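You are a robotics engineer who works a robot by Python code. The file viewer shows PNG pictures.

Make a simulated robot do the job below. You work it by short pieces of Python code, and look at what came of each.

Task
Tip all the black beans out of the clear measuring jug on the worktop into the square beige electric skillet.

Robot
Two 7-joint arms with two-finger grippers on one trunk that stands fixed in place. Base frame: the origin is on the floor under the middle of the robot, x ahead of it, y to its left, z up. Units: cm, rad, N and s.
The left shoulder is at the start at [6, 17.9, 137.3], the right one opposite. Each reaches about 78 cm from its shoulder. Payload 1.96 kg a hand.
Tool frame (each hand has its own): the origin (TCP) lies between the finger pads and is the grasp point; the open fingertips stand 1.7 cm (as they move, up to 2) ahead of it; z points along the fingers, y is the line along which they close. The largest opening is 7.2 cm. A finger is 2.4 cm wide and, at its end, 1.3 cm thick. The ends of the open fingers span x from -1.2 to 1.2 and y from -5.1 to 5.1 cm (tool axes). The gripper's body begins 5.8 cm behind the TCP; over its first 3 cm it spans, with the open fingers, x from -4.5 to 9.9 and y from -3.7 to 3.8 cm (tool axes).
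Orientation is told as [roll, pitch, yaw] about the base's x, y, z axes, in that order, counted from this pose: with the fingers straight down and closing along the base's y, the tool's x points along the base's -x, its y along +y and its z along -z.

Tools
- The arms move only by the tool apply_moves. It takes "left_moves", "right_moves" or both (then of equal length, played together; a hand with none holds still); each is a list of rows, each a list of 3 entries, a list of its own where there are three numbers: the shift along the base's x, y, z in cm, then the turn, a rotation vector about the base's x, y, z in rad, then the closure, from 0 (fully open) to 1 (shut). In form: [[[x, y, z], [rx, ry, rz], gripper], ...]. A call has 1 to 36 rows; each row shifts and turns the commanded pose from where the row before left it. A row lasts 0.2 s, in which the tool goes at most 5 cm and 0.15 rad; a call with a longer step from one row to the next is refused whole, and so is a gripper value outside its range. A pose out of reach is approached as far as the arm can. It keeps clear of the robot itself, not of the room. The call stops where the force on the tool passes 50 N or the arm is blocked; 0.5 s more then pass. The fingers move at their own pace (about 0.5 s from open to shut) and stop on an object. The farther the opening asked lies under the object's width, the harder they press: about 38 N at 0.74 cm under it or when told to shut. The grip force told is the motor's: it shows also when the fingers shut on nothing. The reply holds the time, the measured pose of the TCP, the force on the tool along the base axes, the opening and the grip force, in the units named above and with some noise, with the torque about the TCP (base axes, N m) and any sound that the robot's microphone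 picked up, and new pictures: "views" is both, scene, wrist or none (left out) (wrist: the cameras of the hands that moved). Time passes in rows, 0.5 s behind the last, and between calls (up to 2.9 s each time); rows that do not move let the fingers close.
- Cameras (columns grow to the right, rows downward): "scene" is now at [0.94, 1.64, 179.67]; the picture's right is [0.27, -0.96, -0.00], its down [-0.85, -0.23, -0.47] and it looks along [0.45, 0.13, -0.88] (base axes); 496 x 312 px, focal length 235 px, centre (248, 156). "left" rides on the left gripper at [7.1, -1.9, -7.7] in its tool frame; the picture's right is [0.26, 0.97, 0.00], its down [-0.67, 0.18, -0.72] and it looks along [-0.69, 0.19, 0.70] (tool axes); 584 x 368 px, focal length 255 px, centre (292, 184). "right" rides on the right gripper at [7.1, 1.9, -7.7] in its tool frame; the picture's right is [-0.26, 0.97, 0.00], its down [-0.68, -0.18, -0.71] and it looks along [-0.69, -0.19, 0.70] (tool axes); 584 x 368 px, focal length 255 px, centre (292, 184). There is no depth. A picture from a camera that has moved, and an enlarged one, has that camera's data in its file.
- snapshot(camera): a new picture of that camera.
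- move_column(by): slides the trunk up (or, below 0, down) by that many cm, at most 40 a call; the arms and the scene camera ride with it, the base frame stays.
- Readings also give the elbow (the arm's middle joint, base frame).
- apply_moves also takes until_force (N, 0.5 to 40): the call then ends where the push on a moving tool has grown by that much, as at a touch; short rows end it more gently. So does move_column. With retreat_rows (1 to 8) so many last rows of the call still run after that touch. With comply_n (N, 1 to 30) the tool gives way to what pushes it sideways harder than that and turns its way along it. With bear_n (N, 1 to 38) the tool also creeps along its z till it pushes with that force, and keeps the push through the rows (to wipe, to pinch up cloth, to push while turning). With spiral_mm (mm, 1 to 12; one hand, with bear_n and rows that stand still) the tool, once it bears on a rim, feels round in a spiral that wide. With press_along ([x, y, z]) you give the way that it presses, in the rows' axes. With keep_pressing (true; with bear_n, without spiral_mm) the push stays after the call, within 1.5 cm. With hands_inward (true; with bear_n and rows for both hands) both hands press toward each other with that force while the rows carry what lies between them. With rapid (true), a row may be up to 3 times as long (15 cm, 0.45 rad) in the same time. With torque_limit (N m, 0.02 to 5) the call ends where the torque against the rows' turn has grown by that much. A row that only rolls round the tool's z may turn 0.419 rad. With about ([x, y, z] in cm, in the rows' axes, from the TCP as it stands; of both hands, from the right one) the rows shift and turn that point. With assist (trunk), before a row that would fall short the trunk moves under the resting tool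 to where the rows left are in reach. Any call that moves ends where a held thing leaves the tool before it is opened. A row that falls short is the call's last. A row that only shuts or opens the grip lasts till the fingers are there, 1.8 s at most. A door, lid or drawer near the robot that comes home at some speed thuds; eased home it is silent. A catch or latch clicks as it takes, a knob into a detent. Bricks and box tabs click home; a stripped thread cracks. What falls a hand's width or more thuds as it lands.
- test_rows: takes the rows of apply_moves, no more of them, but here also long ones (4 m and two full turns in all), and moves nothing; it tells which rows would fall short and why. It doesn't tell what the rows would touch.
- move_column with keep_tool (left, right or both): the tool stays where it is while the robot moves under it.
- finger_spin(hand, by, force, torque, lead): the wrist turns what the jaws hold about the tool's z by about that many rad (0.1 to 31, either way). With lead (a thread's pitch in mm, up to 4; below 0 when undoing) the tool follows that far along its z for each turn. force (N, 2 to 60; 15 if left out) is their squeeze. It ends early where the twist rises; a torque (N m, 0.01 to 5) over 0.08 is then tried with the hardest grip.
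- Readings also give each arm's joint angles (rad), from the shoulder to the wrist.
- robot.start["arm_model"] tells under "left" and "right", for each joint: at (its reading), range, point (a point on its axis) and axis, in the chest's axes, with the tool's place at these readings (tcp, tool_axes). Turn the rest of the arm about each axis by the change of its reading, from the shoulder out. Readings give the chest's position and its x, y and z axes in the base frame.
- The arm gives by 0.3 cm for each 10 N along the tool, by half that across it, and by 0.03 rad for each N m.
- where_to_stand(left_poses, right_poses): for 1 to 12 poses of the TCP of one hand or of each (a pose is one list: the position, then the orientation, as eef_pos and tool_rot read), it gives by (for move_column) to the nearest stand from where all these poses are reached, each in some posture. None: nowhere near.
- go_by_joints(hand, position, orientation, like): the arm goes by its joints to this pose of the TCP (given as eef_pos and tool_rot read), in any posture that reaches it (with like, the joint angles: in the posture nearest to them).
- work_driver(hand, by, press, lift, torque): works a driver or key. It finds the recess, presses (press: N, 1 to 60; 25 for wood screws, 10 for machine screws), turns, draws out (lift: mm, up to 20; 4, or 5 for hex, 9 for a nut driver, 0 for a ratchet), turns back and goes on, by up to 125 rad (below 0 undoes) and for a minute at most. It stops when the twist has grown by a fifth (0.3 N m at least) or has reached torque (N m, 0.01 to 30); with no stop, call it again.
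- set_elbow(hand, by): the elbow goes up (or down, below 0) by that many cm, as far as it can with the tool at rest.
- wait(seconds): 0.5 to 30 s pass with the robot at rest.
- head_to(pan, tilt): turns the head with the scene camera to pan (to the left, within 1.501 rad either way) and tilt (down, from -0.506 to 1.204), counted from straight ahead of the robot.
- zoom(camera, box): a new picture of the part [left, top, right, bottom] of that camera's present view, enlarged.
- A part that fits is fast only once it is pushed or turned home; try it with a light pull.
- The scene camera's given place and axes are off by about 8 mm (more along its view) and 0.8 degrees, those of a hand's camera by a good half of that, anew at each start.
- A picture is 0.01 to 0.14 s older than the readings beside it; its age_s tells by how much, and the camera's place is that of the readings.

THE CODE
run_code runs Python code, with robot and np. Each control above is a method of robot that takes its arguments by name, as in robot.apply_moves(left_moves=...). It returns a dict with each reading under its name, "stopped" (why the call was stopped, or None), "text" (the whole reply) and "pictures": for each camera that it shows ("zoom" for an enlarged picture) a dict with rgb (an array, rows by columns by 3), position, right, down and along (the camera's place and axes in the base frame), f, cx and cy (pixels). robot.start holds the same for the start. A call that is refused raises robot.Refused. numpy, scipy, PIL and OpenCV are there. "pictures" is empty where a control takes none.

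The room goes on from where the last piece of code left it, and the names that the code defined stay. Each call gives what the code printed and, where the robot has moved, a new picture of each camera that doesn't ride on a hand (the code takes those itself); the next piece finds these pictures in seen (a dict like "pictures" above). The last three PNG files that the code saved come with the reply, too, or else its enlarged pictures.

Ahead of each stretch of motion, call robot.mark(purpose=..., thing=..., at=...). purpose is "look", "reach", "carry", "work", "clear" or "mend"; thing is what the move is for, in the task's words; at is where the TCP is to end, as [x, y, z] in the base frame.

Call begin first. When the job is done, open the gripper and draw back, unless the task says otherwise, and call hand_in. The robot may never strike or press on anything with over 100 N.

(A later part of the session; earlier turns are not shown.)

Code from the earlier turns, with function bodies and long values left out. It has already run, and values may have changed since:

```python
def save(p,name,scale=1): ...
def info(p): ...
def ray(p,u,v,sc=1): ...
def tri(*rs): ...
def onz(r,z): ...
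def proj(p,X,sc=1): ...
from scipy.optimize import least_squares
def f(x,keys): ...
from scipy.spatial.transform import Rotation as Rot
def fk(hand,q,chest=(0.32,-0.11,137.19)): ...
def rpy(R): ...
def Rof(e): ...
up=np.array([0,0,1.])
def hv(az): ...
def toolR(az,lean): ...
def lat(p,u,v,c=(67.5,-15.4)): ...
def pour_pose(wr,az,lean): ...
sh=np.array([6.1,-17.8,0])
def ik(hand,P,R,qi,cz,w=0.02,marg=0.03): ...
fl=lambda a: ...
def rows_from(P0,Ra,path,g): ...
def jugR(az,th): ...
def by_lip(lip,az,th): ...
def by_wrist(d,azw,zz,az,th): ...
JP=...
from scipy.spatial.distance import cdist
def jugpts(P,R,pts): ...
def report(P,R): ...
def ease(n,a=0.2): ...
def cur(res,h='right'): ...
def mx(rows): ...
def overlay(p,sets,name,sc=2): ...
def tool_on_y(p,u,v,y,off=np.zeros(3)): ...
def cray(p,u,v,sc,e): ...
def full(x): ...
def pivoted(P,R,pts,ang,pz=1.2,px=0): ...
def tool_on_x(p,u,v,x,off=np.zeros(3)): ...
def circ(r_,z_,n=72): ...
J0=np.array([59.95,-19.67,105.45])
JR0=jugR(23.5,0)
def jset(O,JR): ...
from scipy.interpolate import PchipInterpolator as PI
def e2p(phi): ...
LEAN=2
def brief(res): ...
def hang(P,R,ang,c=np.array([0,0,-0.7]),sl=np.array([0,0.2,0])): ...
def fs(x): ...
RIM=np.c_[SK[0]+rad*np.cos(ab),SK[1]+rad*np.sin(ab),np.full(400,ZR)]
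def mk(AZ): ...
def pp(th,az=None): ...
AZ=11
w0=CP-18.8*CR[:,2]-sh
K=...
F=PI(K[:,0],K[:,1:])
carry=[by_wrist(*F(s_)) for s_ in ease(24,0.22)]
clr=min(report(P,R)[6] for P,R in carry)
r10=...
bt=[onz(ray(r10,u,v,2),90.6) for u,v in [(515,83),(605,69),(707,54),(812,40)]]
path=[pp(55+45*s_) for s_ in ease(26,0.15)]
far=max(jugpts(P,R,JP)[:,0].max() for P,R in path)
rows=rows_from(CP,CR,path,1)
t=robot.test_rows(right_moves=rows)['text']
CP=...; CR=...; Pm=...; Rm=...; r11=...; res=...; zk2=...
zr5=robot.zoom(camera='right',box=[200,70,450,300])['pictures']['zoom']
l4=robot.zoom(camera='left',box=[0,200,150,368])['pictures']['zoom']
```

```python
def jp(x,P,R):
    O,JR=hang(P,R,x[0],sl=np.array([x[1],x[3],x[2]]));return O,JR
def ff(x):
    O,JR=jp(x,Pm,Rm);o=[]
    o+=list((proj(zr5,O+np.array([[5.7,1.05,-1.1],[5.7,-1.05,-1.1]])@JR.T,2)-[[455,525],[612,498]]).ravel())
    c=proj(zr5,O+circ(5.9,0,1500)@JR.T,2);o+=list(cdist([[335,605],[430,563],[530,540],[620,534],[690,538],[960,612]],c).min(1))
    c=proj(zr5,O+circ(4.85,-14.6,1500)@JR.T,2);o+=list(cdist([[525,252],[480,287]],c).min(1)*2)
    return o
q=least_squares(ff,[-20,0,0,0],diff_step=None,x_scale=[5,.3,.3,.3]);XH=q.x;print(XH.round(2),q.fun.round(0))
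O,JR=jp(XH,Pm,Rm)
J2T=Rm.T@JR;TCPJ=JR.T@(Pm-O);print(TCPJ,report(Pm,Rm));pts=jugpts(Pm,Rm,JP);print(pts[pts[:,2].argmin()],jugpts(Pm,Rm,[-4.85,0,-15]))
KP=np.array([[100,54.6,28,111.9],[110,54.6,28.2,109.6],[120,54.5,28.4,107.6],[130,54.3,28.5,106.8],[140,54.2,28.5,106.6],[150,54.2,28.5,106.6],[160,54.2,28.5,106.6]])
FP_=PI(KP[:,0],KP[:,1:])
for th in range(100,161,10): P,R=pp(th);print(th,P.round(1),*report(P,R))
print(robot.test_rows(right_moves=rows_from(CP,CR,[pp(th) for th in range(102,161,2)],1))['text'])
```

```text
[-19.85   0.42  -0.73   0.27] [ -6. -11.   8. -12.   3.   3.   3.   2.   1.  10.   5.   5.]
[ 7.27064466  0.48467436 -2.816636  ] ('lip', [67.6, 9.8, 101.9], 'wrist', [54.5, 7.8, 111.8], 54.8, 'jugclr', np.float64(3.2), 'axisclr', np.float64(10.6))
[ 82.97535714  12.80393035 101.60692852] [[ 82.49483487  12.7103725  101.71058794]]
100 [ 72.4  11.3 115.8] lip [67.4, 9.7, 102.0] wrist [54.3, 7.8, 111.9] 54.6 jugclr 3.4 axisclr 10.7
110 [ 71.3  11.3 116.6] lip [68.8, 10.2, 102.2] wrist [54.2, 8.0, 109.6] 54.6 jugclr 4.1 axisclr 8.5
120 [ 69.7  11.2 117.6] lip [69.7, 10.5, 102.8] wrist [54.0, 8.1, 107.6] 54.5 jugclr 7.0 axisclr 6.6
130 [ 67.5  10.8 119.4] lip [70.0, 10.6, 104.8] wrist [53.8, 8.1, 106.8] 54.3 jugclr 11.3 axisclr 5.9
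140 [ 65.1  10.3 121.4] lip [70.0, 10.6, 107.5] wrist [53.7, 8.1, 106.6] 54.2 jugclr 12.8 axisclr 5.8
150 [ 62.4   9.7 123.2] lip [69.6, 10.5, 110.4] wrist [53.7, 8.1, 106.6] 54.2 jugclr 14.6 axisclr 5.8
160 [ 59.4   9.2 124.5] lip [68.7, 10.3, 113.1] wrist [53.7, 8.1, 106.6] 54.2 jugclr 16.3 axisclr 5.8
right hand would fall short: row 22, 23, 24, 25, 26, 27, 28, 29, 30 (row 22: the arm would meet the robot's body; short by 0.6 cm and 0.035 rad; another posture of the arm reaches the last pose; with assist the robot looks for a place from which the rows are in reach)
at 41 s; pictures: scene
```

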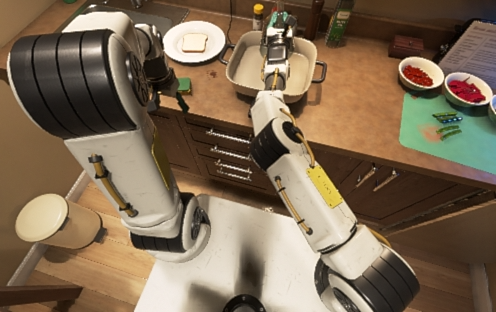

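```python
KP=np.array([[100,54.6,28,111.9],[110,55.1,28.6,109.4],[120,55.1,28.9,107.5],[130,54.9,29,106.9],[140,54.5,29,107],[150,54.2,29,107]])
FP_=PI(KP[:,0],KP[:,1:])
path=[pp(100+30*s_) for s_ in ease(28,0.12)]
rows=rows_from(CP,CR,path,1);t=robot.test_rows(right_moves=rows)['text'];print(mx(rows),t)
def looks():
    global r11,zk2,l4
    r11=res['pictures']['right'];save(r11,'r11.png',2)
    zk2=robot.zoom(camera='scene',box=[205,5,345,125])['pictures']['zoom'];save(zk2,'zk2.png',2)
    l4=robot.zoom(camera='left',box=[0,170,150,368])['pictures']['zoom'];save(l4,'l3.png',2)
if t.startswith('every'):
    robot.mark(purpose='work',thing='black beans',at=fl(path[-1][0]))
    res=robot.apply_moves(right_moves=rows,views='wrist');print(res['text'][res['text'].find('right_eef'):]);print(res['stopped'])
    CP,CR=path[-1];Pm,Rm=cur(res);print(CP);looks()
```

```text
(np.float64(0.3913824402035652), np.float64(0.02121673765087189)) every row is in reach
right_eef_pos: [67.83, 11.47, 119.42]
right_tool_rot: [-3.14, 0.836, 0.194]
right_wrist_force: [-0.2, -0.5, -1.4]
right_ft_torque: [-0.03, 0.16, -0.01]
right_width: 1.06
right_grip_force: 38.0
right_joint angles: [-0.983, 1.747, -1.51, 0.874, -1.564, 0.901, 0.122]
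right_elbow: [23.6, 2.4, 112.37]
right joints allow a turn about the tool's z of: [2.793, -3.142]
trunk travel left (down, up): [-71.8, 27.2]
chest position: [0.23, 0.18, 117.22]
chest axes: [[1.0, 0.0, -0.0022], [0.0, 1.0, -0.0014], [0.0022, 0.0014, 1.0]]
head pan, tilt: [0.269, 1.084]
None
[ 67.83105577  11.48186404 119.4796554 ]
at 49 s; pictures: scene, r11.png, zk2.png, l3.png
```

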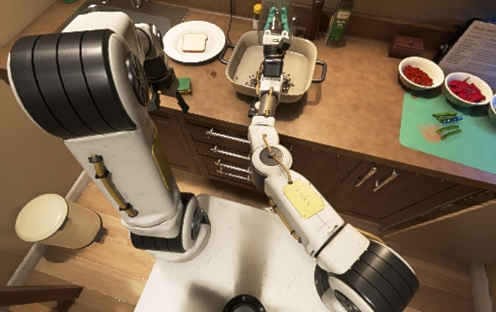

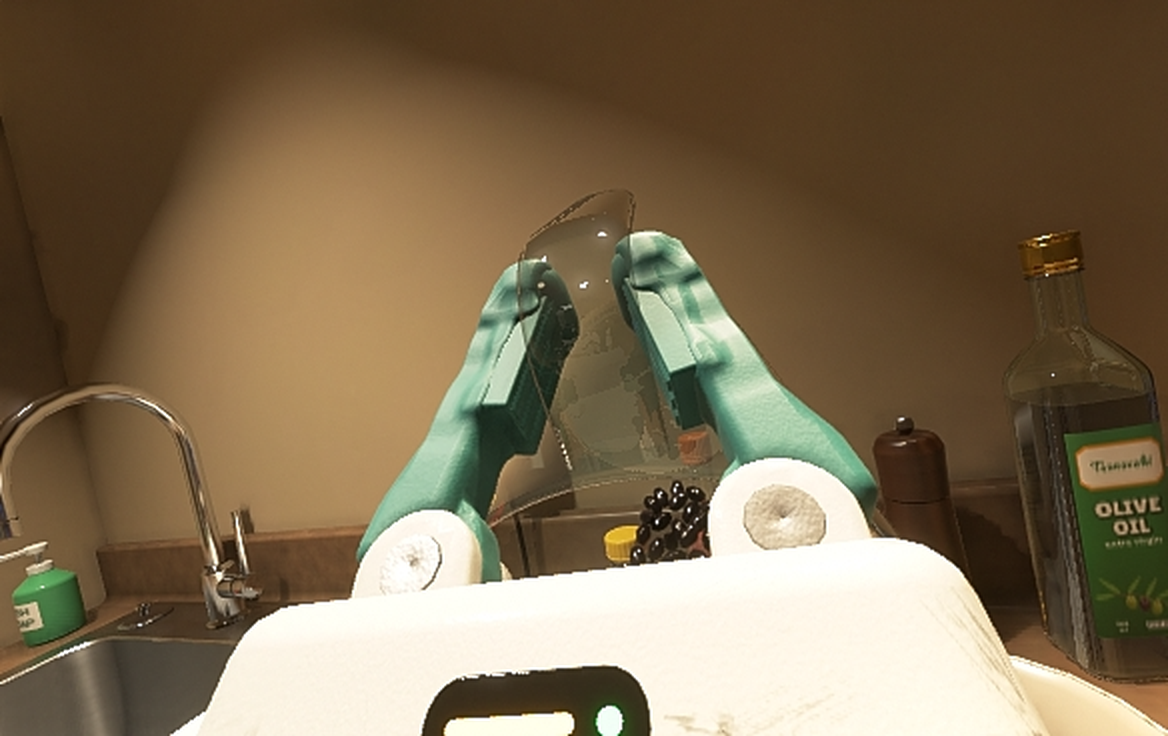

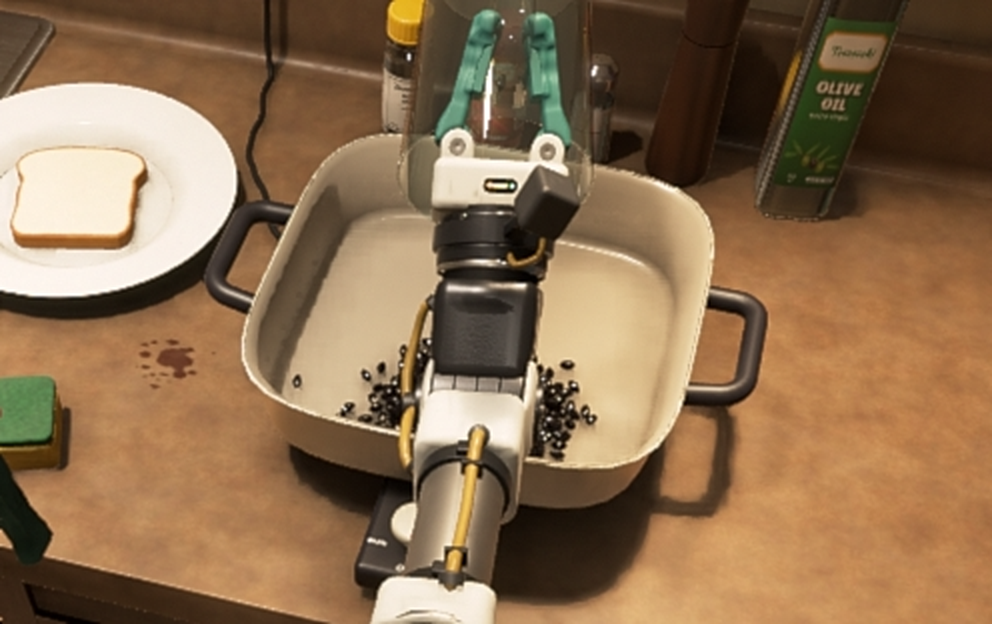

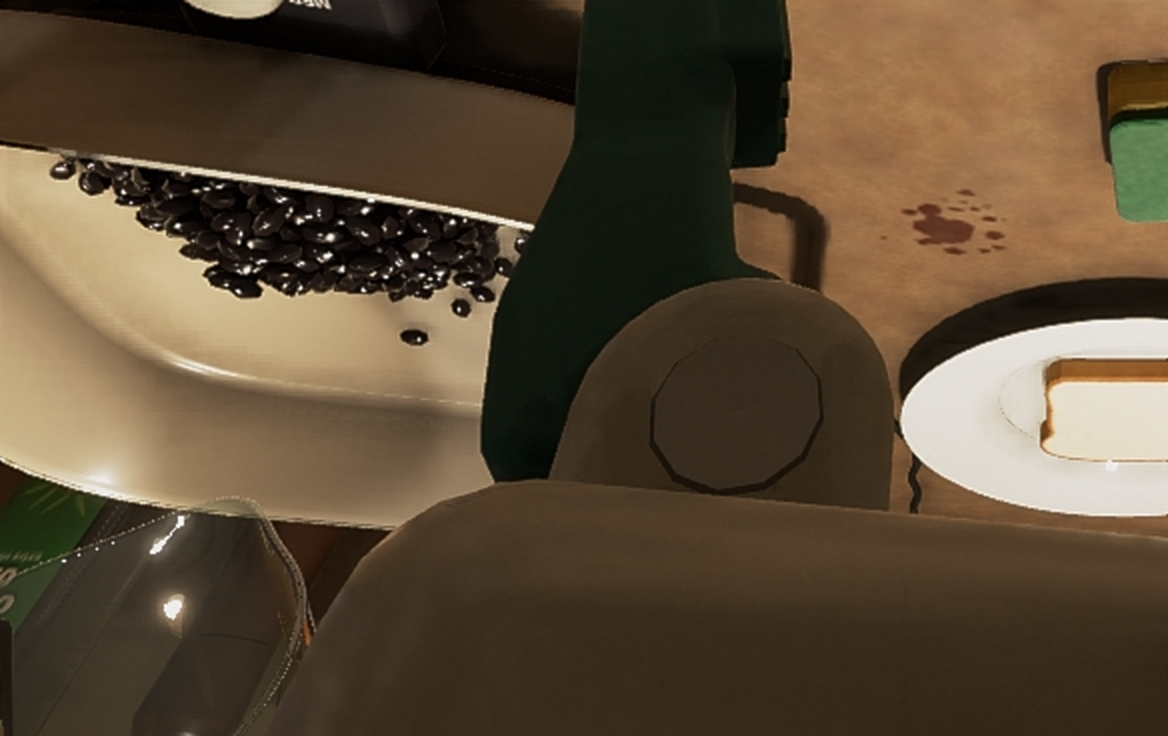

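```python
for end in (146,144,143,142,141,140,138):
    path=[pp(130+(end-130)*s_) for s_ in ease(10,0.2)];path+=[path[-1]]*3
    rows=rows_from(CP,CR,path,1);t=robot.test_rows(right_moves=rows)['text'];print(end,t[:120])
    if t.startswith('every'): break
if t.startswith('every'):
    robot.mark(purpose='work',thing='black beans',at=fl(path[-1][0]))
    res=robot.apply_moves(right_moves=rows,views='wrist');print(res['text'][res['text'].find('right_eef'):]);print(res['stopped'])
    CP,CR=path[-1];Pm,Rm=cur(res);print(CP);looks()
```

```text
146 right hand would fall short: row 8, 9 (row 8: the arm would meet the robot's body; short by 0.5 cm and 0.035 rad; anothe
144 right hand would fall short: row 9 (row 9: the arm would meet the robot's body; short by 0.4 cm and 0.017 rad; another p
143 every row is in reach
right_eef_pos: [64.42, 10.72, 122.26]
right_tool_rot: [3.136, 0.622, 0.188]
right_wrist_force: [-0.1, -0.2, -1.4]
right_mean force: [-0.18, -0.16, -1.5]
right_ft_torque: [0.0, 0.11, 0.01]
right_width: 1.06
right_grip_force: 38.1
right_joint angles: [-0.997, 1.925, -1.84, 0.934, -1.194, 0.962, 0.103]
right_elbow: [22.7, 1.83, 108.94]
right joints allow a turn about the tool's z of: [0.0, -2.967]
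trunk travel left (down, up): [-71.8, 27.2]
chest position: [0.27, 0.14, 117.25]
chest axes: [[1.0, 0.0, -0.002], [0.0, 1.0, -0.0014], [0.002, 0.0014, 1.0]]
head pan, tilt: [0.269, 1.084]
None
[ 64.26491168  10.63144861 122.40005843]
at 53 s; pictures: scene, r11.png, zk2.png, l3.png
```

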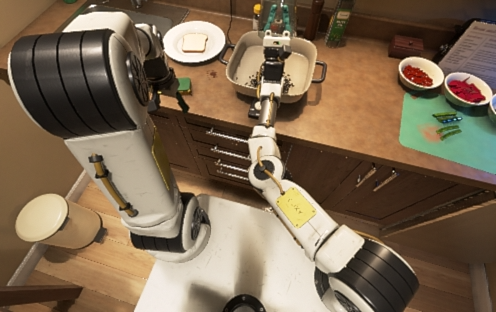

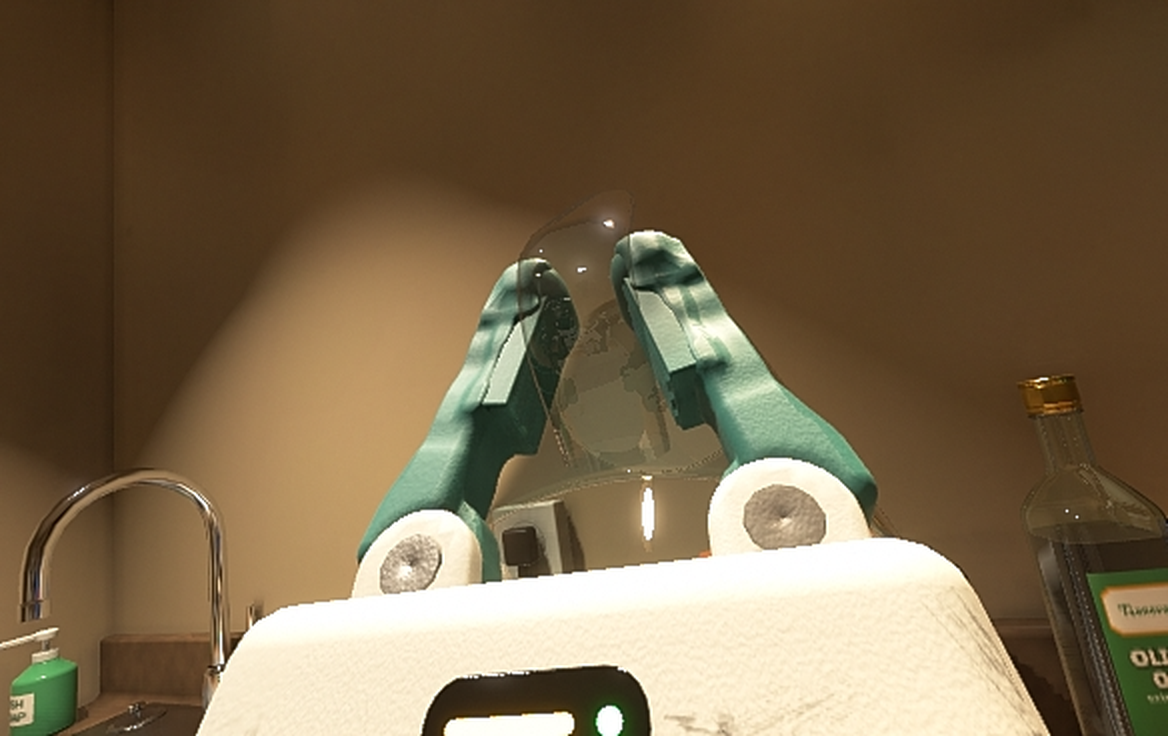

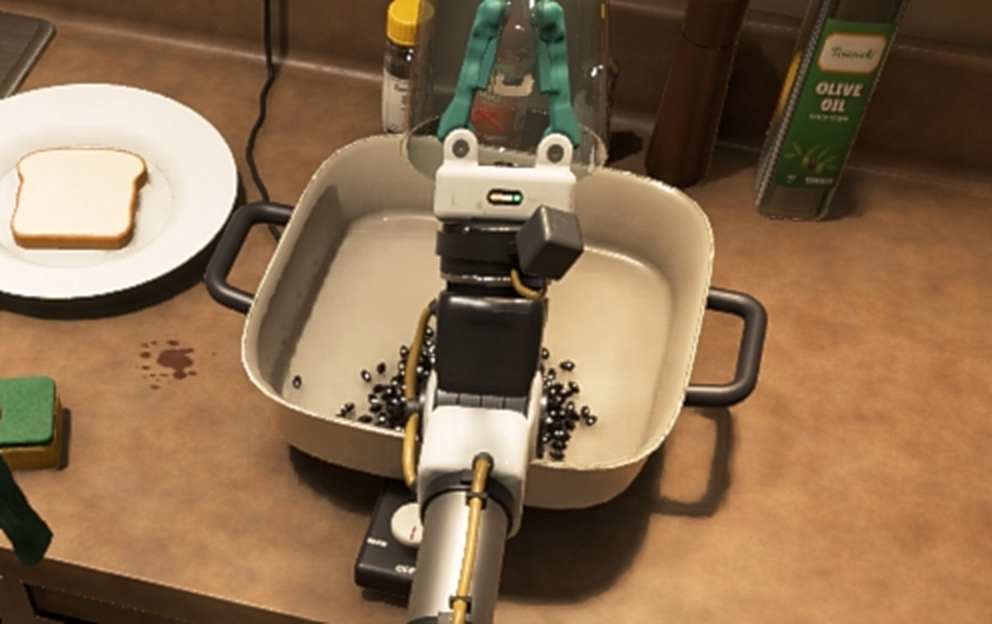

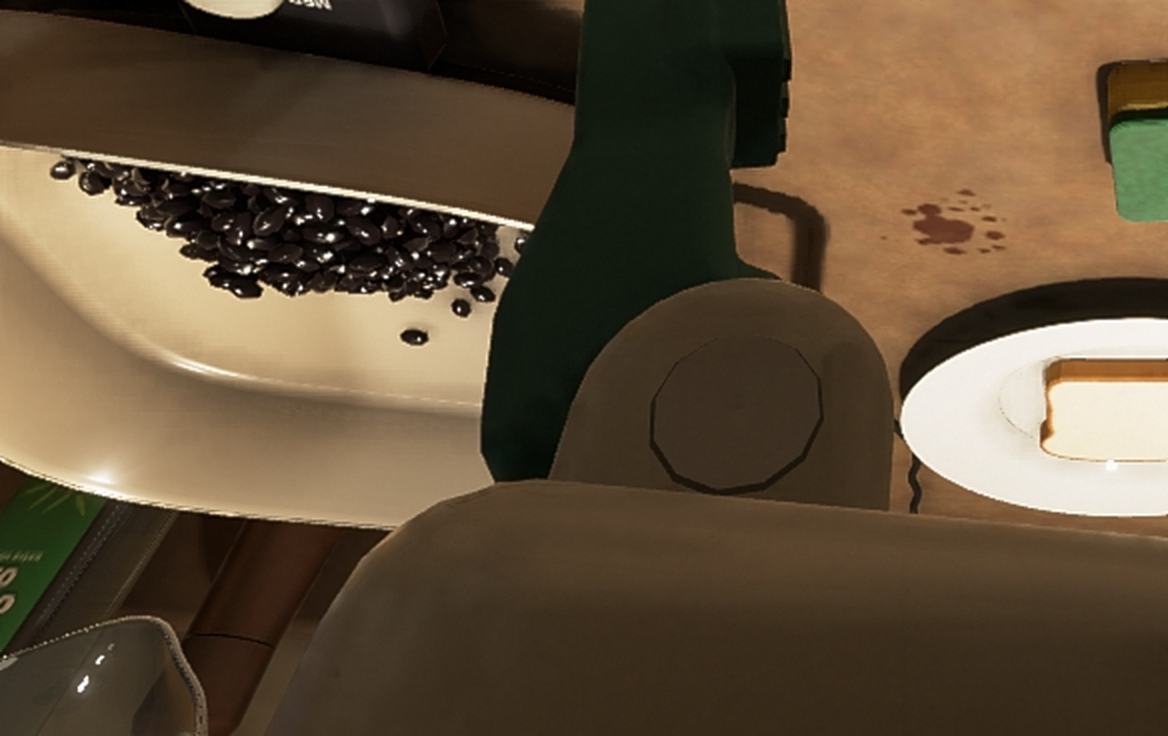

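```python
zr6=robot.zoom(camera='right',box=[200,70,450,300])['pictures']['zoom']
XH2=np.array([-21.2,0.42,-0.78,0.27])
a=(255*(zr6['rgb']/255.)**0.6).astype(np.uint8);overlay(dict(zr6,rgb=a),jset(*jp(XH2,Pm,Rm)),'o1.png')
zk3=robot.zoom(camera='scene',box=[250,0,310,50])['pictures']['zoom'];save(dict(rgb=255*(zk3['rgb']/255.)**0.6),'zk3.png',2)
def setgrip(x):
    global J2T,TCPJ
    O,JR=jp(x,Pm,Rm);J2T=Rm.T@JR;TCPJ=JR.T@(Pm-O)
setgrip(XH2)
RE=JR0@J2T.T;PE=J0+JR0@TCPJ;print(PE,rpy(RE),np.degrees(rpy(RE)))
wE=PE+up*3.5-18.8*RE[:,2]-sh;thE=np.degrees(rpy(RE)[1])-LEAN
w0=CP-18.8*CR[:,2]-sh
pol=lambda w:[np.hypot(*w[:2]),np.degrees(np.arctan2(w[1],w[0])),w[2]]
K=np.array([[0,*pol(w0),AZ,143],[0.17,54,28,113,AZ,111],[0.34,54,26.5,125,12,81],[0.51,53.2,21,133,15,55],[0.67,52.7,12,135.5,19,36],[0.83,53,3,132,22,25],[1,*pol(wE),23,thE]])
F=PI(K[:,0],K[:,1:]);back=[by_wrist(*F(s_)) for s_ in ease(34,0.15)]
for x in (XH2*0,XH2):
    setgrip(x);print([float(report(P,R)[6]) for P,R in back],jugpts(*back[-1],JP)[:,2].min())
print([float(report(P,R)[8]) for P,R in back][:8])
rows=rows_from(CP,CR,back,1);t=robot.test_rows(right_moves=rows)['text'];print(mx(rows),t)
```

```text
[ 66.47878712 -16.30522225 102.59306311] [-1.08479425e-03  3.99009605e-01 -2.74139245e+00] [-6.21541320e-02  2.28615664e+01 -1.57070218e+02]
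[16.1, 15.7, 15.0, 14.3, 13.6, 13.0, 11.7, 10.4, 9.7, 9.1, 8.6, 8.0, 7.7, 7.9, 8.6, 9.5, 8.3, 6.6, 4.7, 3.0, 1.9, 1.4, 1.0, 0.7, 0.2, 0.2, 0.3, 1.7, 3.1, 4.2, 4.9, 5.4, 5.6, 5.7] 89.18601078529292
[13.7, 13.5, 13.1, 12.7, 11.9, 9.9, 8.2, 7.0, 6.7, 7.2, 8.1, 9.2, 10.1, 10.3, 9.2, 8.0, 6.7, 5.4, 4.4, 4.0, 4.0, 4.3, 4.3, 4.3, 3.3, 2.9, 3.6, 4.9, 6.0, 6.7, 7.1, 7.3, 7.4, 7.4] 93.44568189644193
[6.2, 6.4, 6.8, 7.4, 8.4, 9.7, 11.2, 12.8]
(np.float64(2.44105315359907), np.float64(0.11296907293186818)) every row is in reach
at 53 s; pictures: scene, o1.png, zk3.png
```

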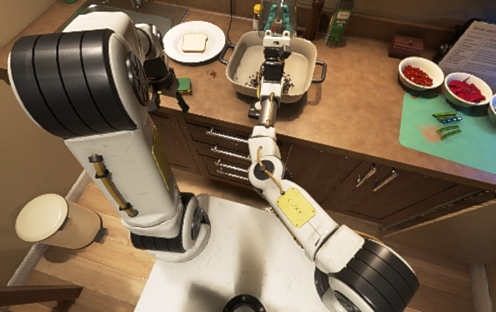

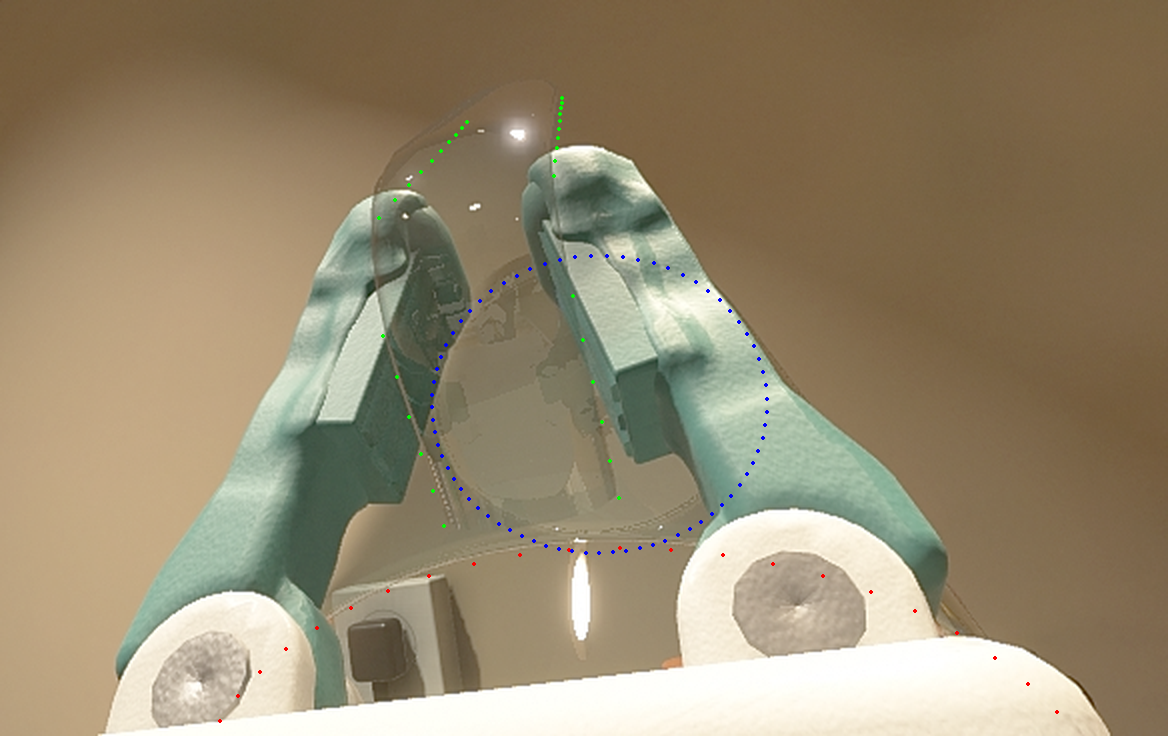

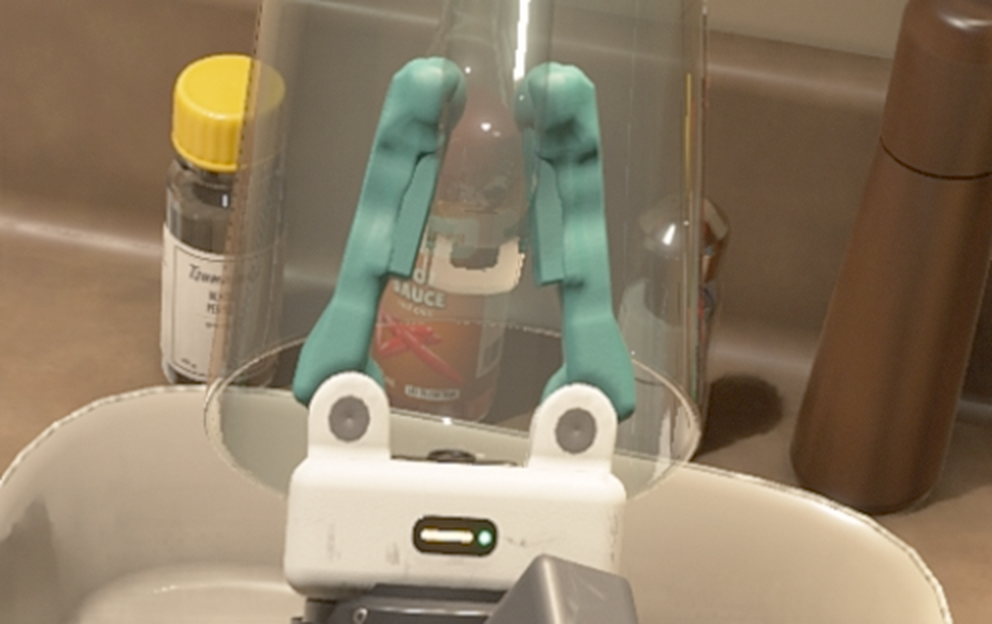

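```python
zk4=robot.zoom(camera='scene',box=[266,30,288,44])['pictures']['zoom'];save(dict(rgb=255*(zk4['rgb']/255.)**0.6),'zk4.png',2)
wE=PE+up*6-18.8*RE[:,2]-sh-hv(20)*0.7
K=np.array([[0,*pol(w0),AZ,143],[0.17,54,28,113,AZ,111],[0.34,54,26.5,125,12,81],[0.51,53,21,134,15,55],[0.67,52.2,12,137.5,19,36],[0.84,52.4,2.5,134.5,22,25],[1,*pol(wE),23,thE]])
F=PI(K[:,0],K[:,1:]);back=[by_wrist(*F(s_)) for s_ in ease(34,0.15)]
for x in (XH2*0,XH2):
    setgrip(x);print(min(float(report(P,R)[6]) for P,R in back),jugpts(*back[-1],JP)[:,2].min())
rows=rows_from(CP,CR,back,1);t=robot.test_rows(right_moves=rows)['text'];print(mx(rows),t)
print(proj(zk3,Pm+Rm@np.array([0,0,-7.3]),2))
```

```text
1.7 91.6860107852929
5.3 95.9456818964419
(np.float64(2.3096168440057117), np.float64(0.11296907293186818)) every row is in reach
[[459.1984307  516.98721389]]
at 53 s; pictures: scene, zk4.png
```

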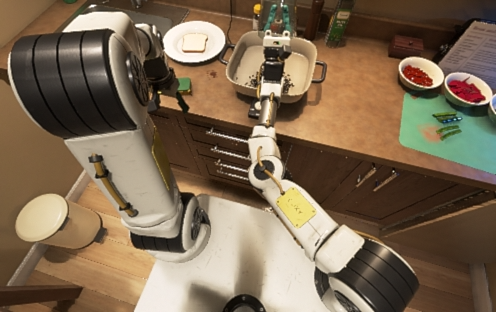

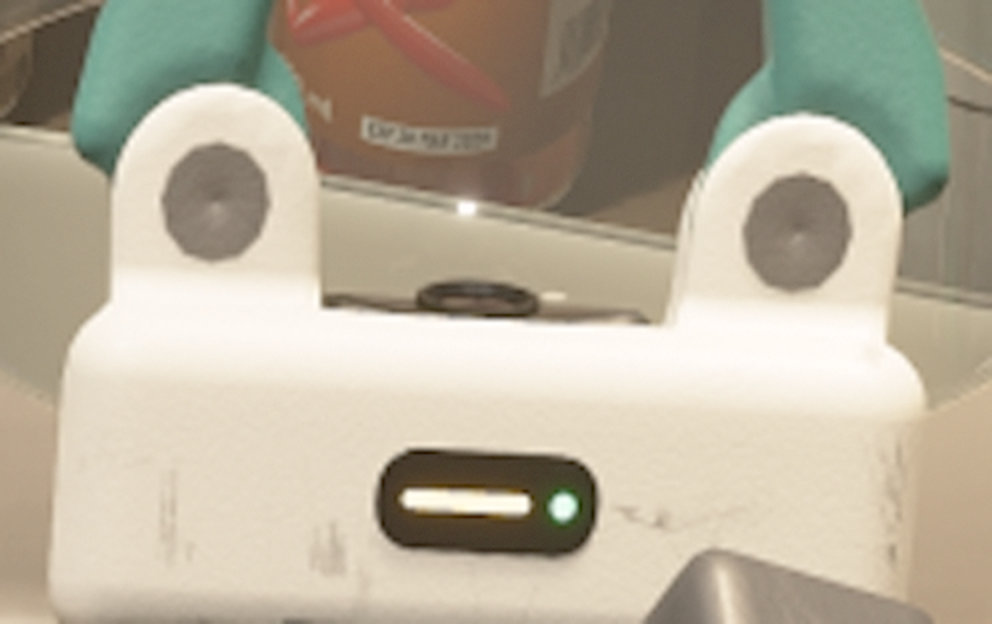

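```python
robot.mark(purpose='carry',thing='clear measuring jug',at=fl(PE))
res=robot.apply_moves(right_moves=rows,views='wrist');brief(res)
CP,CR=back[-1];Pm,Rm=cur(res);print(CP)
zr7=robot.zoom(camera='right',box=[200,70,450,300])['pictures']['zoom'];overlay(zr7,jset(*jp(XH2,Pm,Rm)),'o1.png')
zk2=robot.zoom(camera='scene',box=[200,15,400,150])['pictures']['zoom'];save(zk2,'zk2.png',2)
```

```text
{'stopped': None, 'clock': 60.9, 'right_eef_pos': [66.09, -16.56, 108.5], 'right_tool_rot': [-0.004, 0.39, -2.742], 'right_wrist_force': [0.5, -0.6, -0.8], 'right_ft_torque': [0.03, -0.07, -0.01], 'right_width': 0.97, 'right_grip_force': 37.9, 'right_joint angles': [-0.264, 0.908, -0.562, 1.049, -2.412, -0.995, -0.754], 'right_elbow': [28.83, -13.35, 131.68], "right joints allow a turn about the tool's z of": [3.84, -2.443]}
[ 65.82545941 -16.5551756  108.59305292]
at 61 s; pictures: scene, o1.png, zk2.png
```

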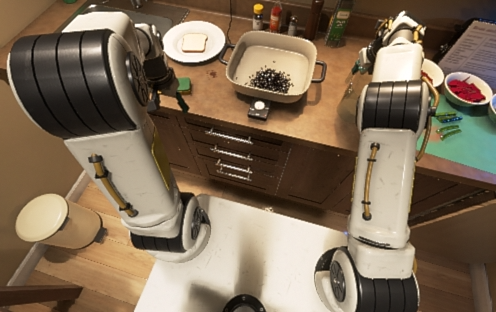

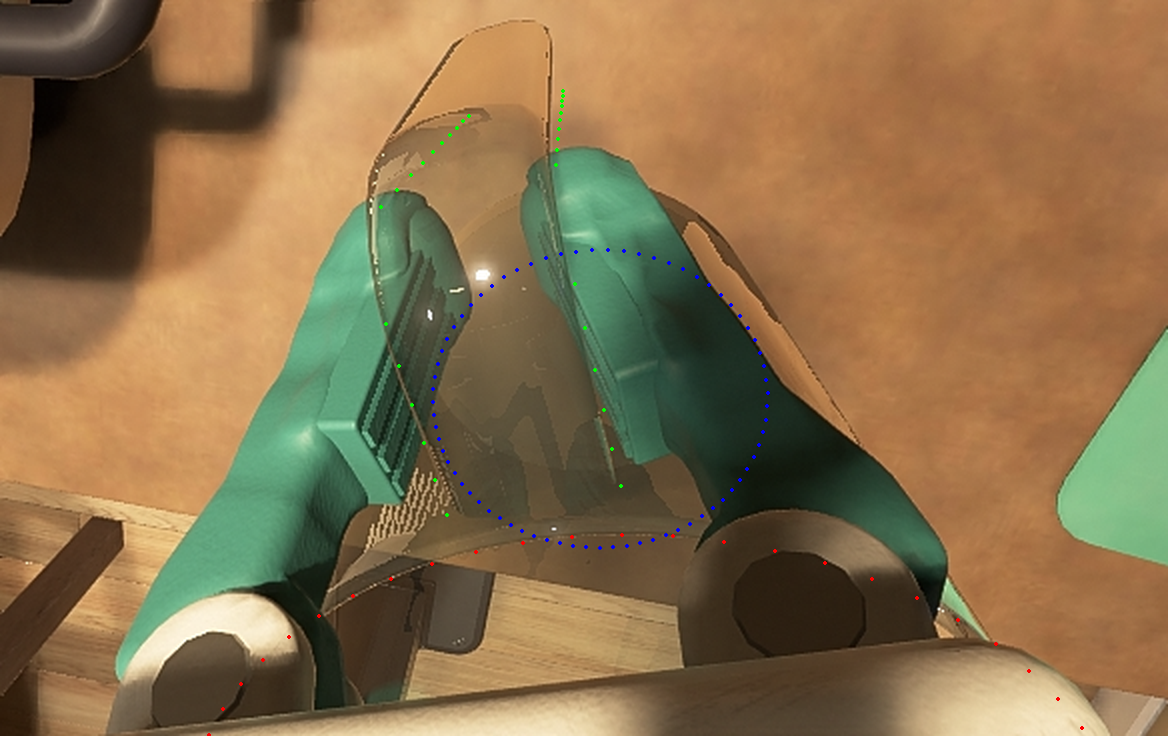

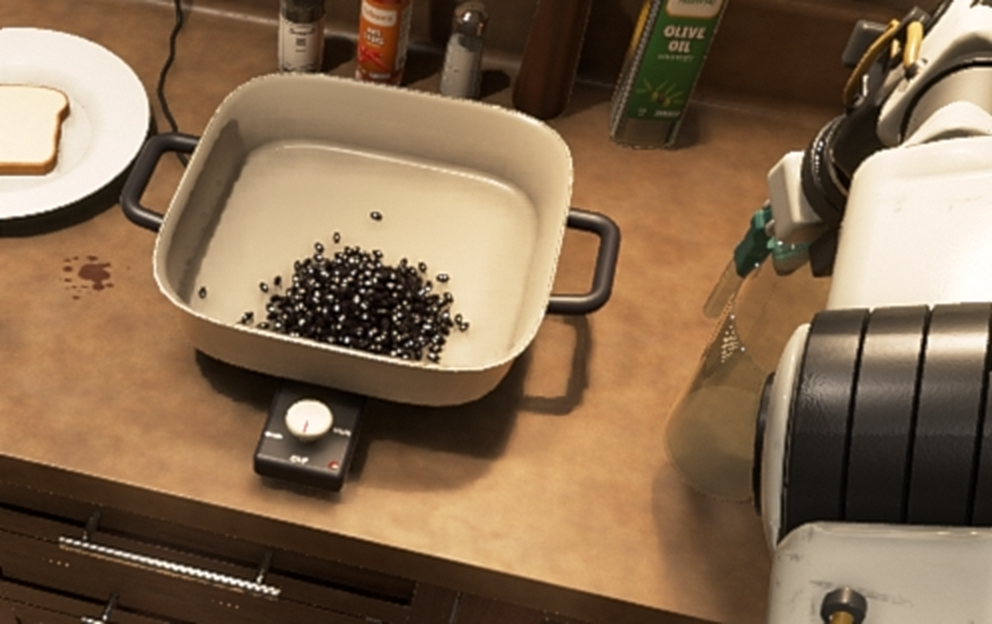

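```python
def ff(x):
    O,JR=jp(x,Pm,Rm);o=[]
    o+=list((proj(zr7,O+np.array([[5.7,1.05,-1.1],[5.7,-1.05,-1.1],[9.25,1.05,-11.5],[9.25,-1.05,-11.5]])@JR.T,2)-[[459,512],[615,487],[457,44],[548,28]]).ravel())
    c=proj(zr7,O+circ(5.9,0,1500)@JR.T,2);o+=list(cdist([[340,603],[430,562],[530,537],[620,531],[700,535]],c).min(1))
    c=proj(zr7,O+circ(4.85,-14.6,1500)@JR.T,2);o+=list(cdist([[650,189],[520,203]],c).min(1))
    return o
q=least_squares(ff,[-13,0.3,-0.6,0.2],x_scale=[5,.3,.3,.3]);XH3=q.x;print(XH3.round(2),q.fun.round(0))
setgrip(XH3)
RE=JR0@J2T.T;JE=J0+np.array([-0.3,0,0]);PE=JE+JR0@TCPJ;print(TCPJ,PE,np.degrees(rpy(RE)),report(PE,RE))
PA=PE+up*0.8
rv=Rot.from_matrix(RE@CR.T).as_rotvec()
path=[(CP+(PA-CP)*s_,Rot.from_rotvec(rv*min(1,s_*1.15)).as_matrix()@CR) for s_ in np.linspace(0,1,11)[1:]]+[(PA-up*k,RE) for k in (0.3,0.55,0.75,0.9,1.05,1.2)]
rows=rows_from(CP,CR,path,1);t=robot.test_rows(right_moves=rows)['text'];print(t)
if t.startswith('every') and -18<XH3[0]<-8:
    robot.mark(purpose='carry',thing='clear measuring jug',at=fl(PE))
    res=robot.apply_moves(right_moves=rows,until_force=3,views='wrist');brief(res)
    Pm,Rm=cur(res)
    r12=res['pictures']['right'];overlay(r12,jset(JE,JR0),'o1.png')
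```

```text
[-12.89   0.18  -0.58   0.26] [ -5.  -8.   5. -10.  -4.  10.   2.  -1.   2.   3.   5.   3.   1.   2.
   7.]
[ 7.29160833  0.46979225 -2.61783536] [ 66.14951365 -16.33165025 102.83216464] [-5.91698290e-02  1.45518929e+01 -1.57060937e+02] ('lip', [53.0, -22.5, 105.4], 'wrist', [61.8, -18.2, 121.0], 55.7, 'jugclr', np.float64(7.3), 'axisclr', np.float64(11.8))
every row is in reach
{'stopped': "stopped in row 13 (right hand): the force on the tool changed by as much as was asked; the commanded pose now lies on the row's line, as far along as the tool got", 'clock': 64.0, 'right_eef_pos': [66.31, -16.34, 103.15], 'right_tool_rot': [-0.002, 0.242, -2.742], 'right_wrist_force': [0.3, 0.5, -2.1], 'right_ft_torque': [0.06, -0.1, 0.02], 'right_width': 0.97, 'right_grip_force': 37.3, 'right_joint angles': [-0.241, 1.103, -0.586, 0.845, -2.45, -1.114, -0.656], 'right_elbow': [31.22, -13.75, 126.83], "right joints allow a turn about the tool's z of": [3.665, -2.443]}
at 64 s; pictures: scene, o1.png
```

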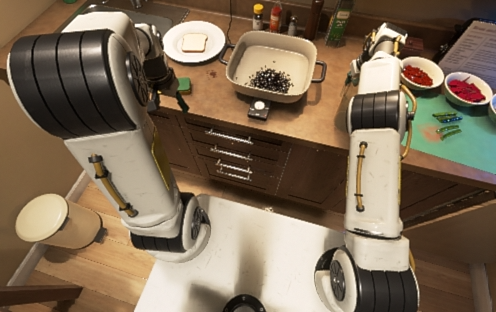

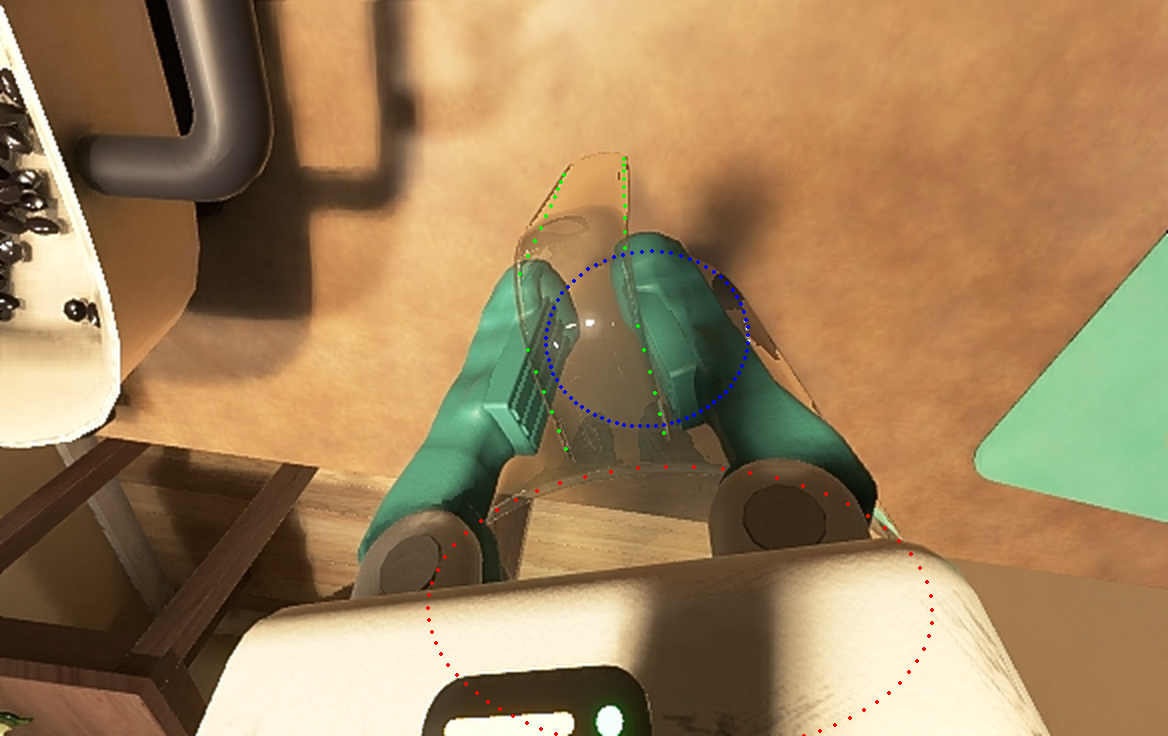

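```python
P0=Pm-up*0.2;PF=np.array([50.,-33.,119.]);C=P0-RE[:,2]*15
path=[(P0,RE)]*5+[((1-s_)**2*P0+2*s_*(1-s_)*C+s_**2*PF,RE) for s_ in ease(15,0.3)]
gg=[1,0.75,0.5,0.25,0.1]+[0]*15
rows=rows_from(Pm,RE,path,gg);t=robot.test_rows(right_moves=rows)['text'];print(mx(rows),t)
if t.startswith('every'):
    robot.mark(purpose='clear',thing='clear measuring jug',at=fl(PF))
    res=robot.apply_moves(right_moves=rows,views='wrist');print(res['text'][res['text'].find('right_eef'):],res['stopped'])
    save(res['pictures']['right'],'r13.png',2)
    zk2=robot.zoom(camera='scene',box=[200,15,400,150])['pictures']['zoom'];save(zk2,'zk2.png',2)
    zk5=robot.snapshot(camera='scene')['pictures']['scene'];save(zk5,'zk5.png',2)
```

```text
(np.float64(3.2000896028936197), np.float64(0.0)) every row is in reach
right_eef_pos: [49.86, -33.04, 119.04]
right_tool_rot: [-0.003, 0.247, -2.741]
right_wrist_force: [0.7, 0.2, 0.4]
right_ft_torque: [0.01, -0.01, 0.0]
right_width: 7.17
right_grip_force: 0.0
right_joint angles: [-0.209, 0.421, -0.806, 1.497, -2.613, -1.23, -1.08]
right_elbow: [19.44, -17.41, 140.84]
right joints allow a turn about the tool's z of: [4.363, -2.094]
trunk travel left (down, up): [-71.7, 27.3]
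chest position: [0.29, -0.11, 117.18]
chest axes: [[1.0, 0.0, -0.0017], [0.0, 1.0, 0.0], [0.0017, 0.0, 1.0]]
head pan, tilt: [0.269, 1.084] None
at 70 s; pictures: scene, r13.png, zk2.png, zk5.png
```

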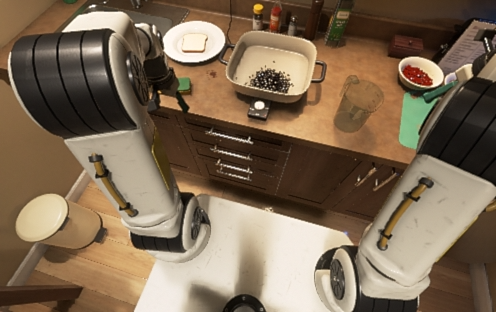

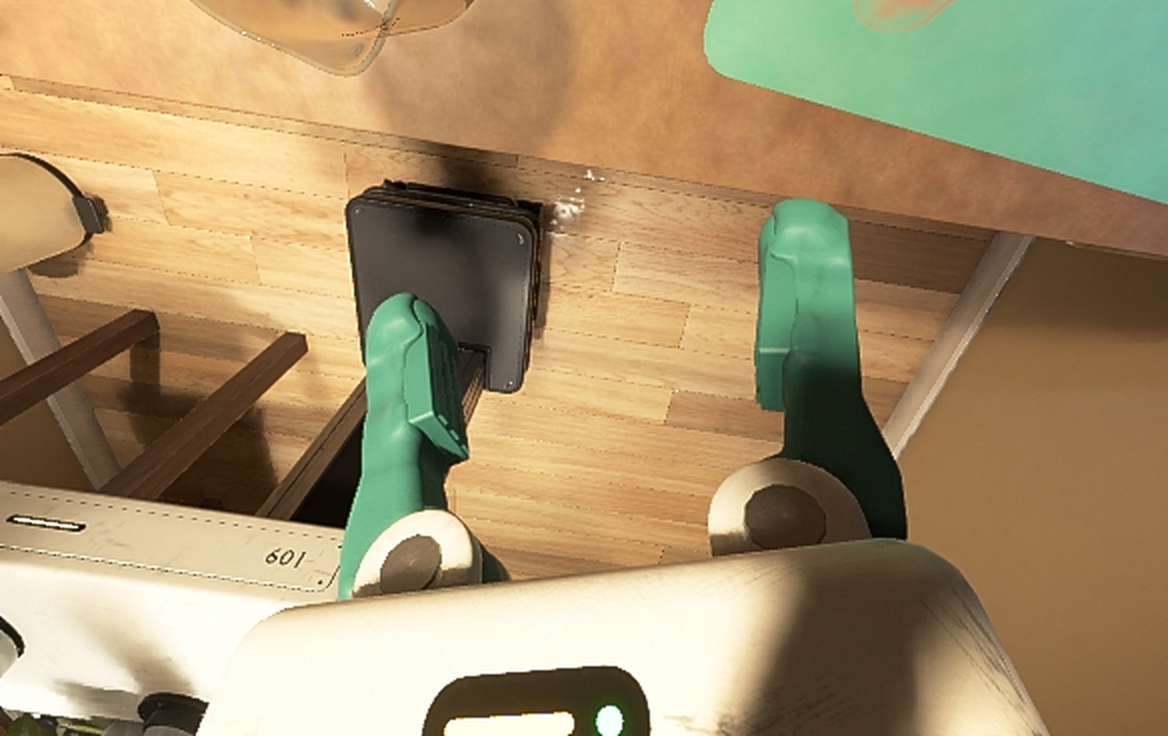

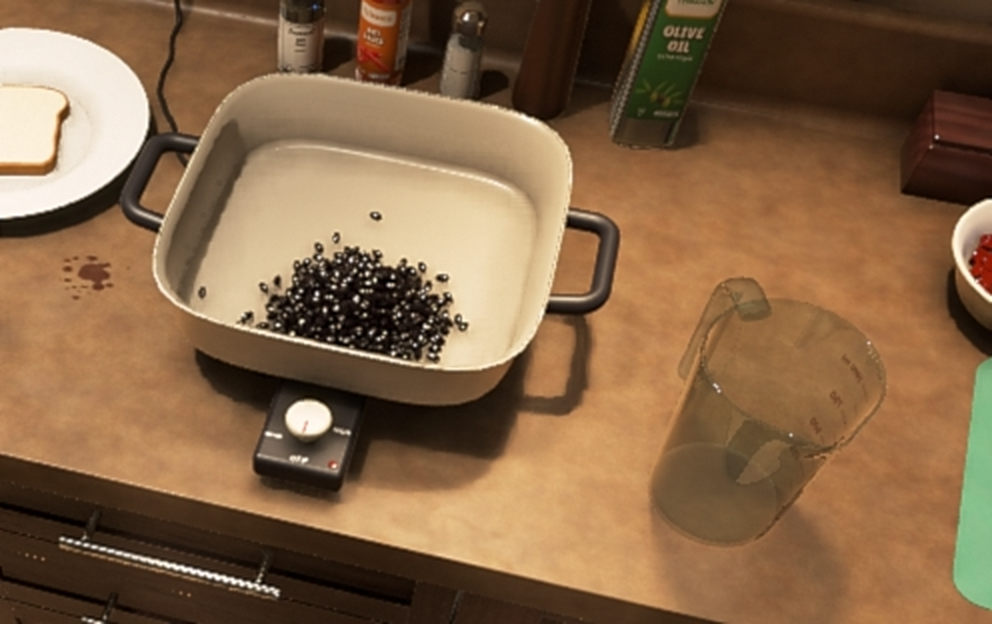

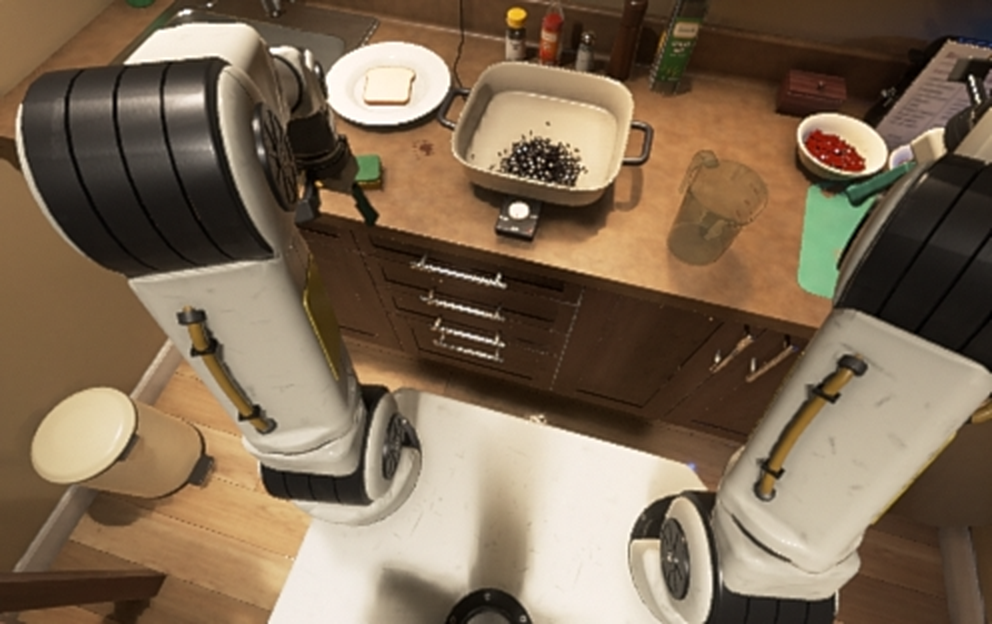

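Request:
hand_in()

```text
Handed in.
```

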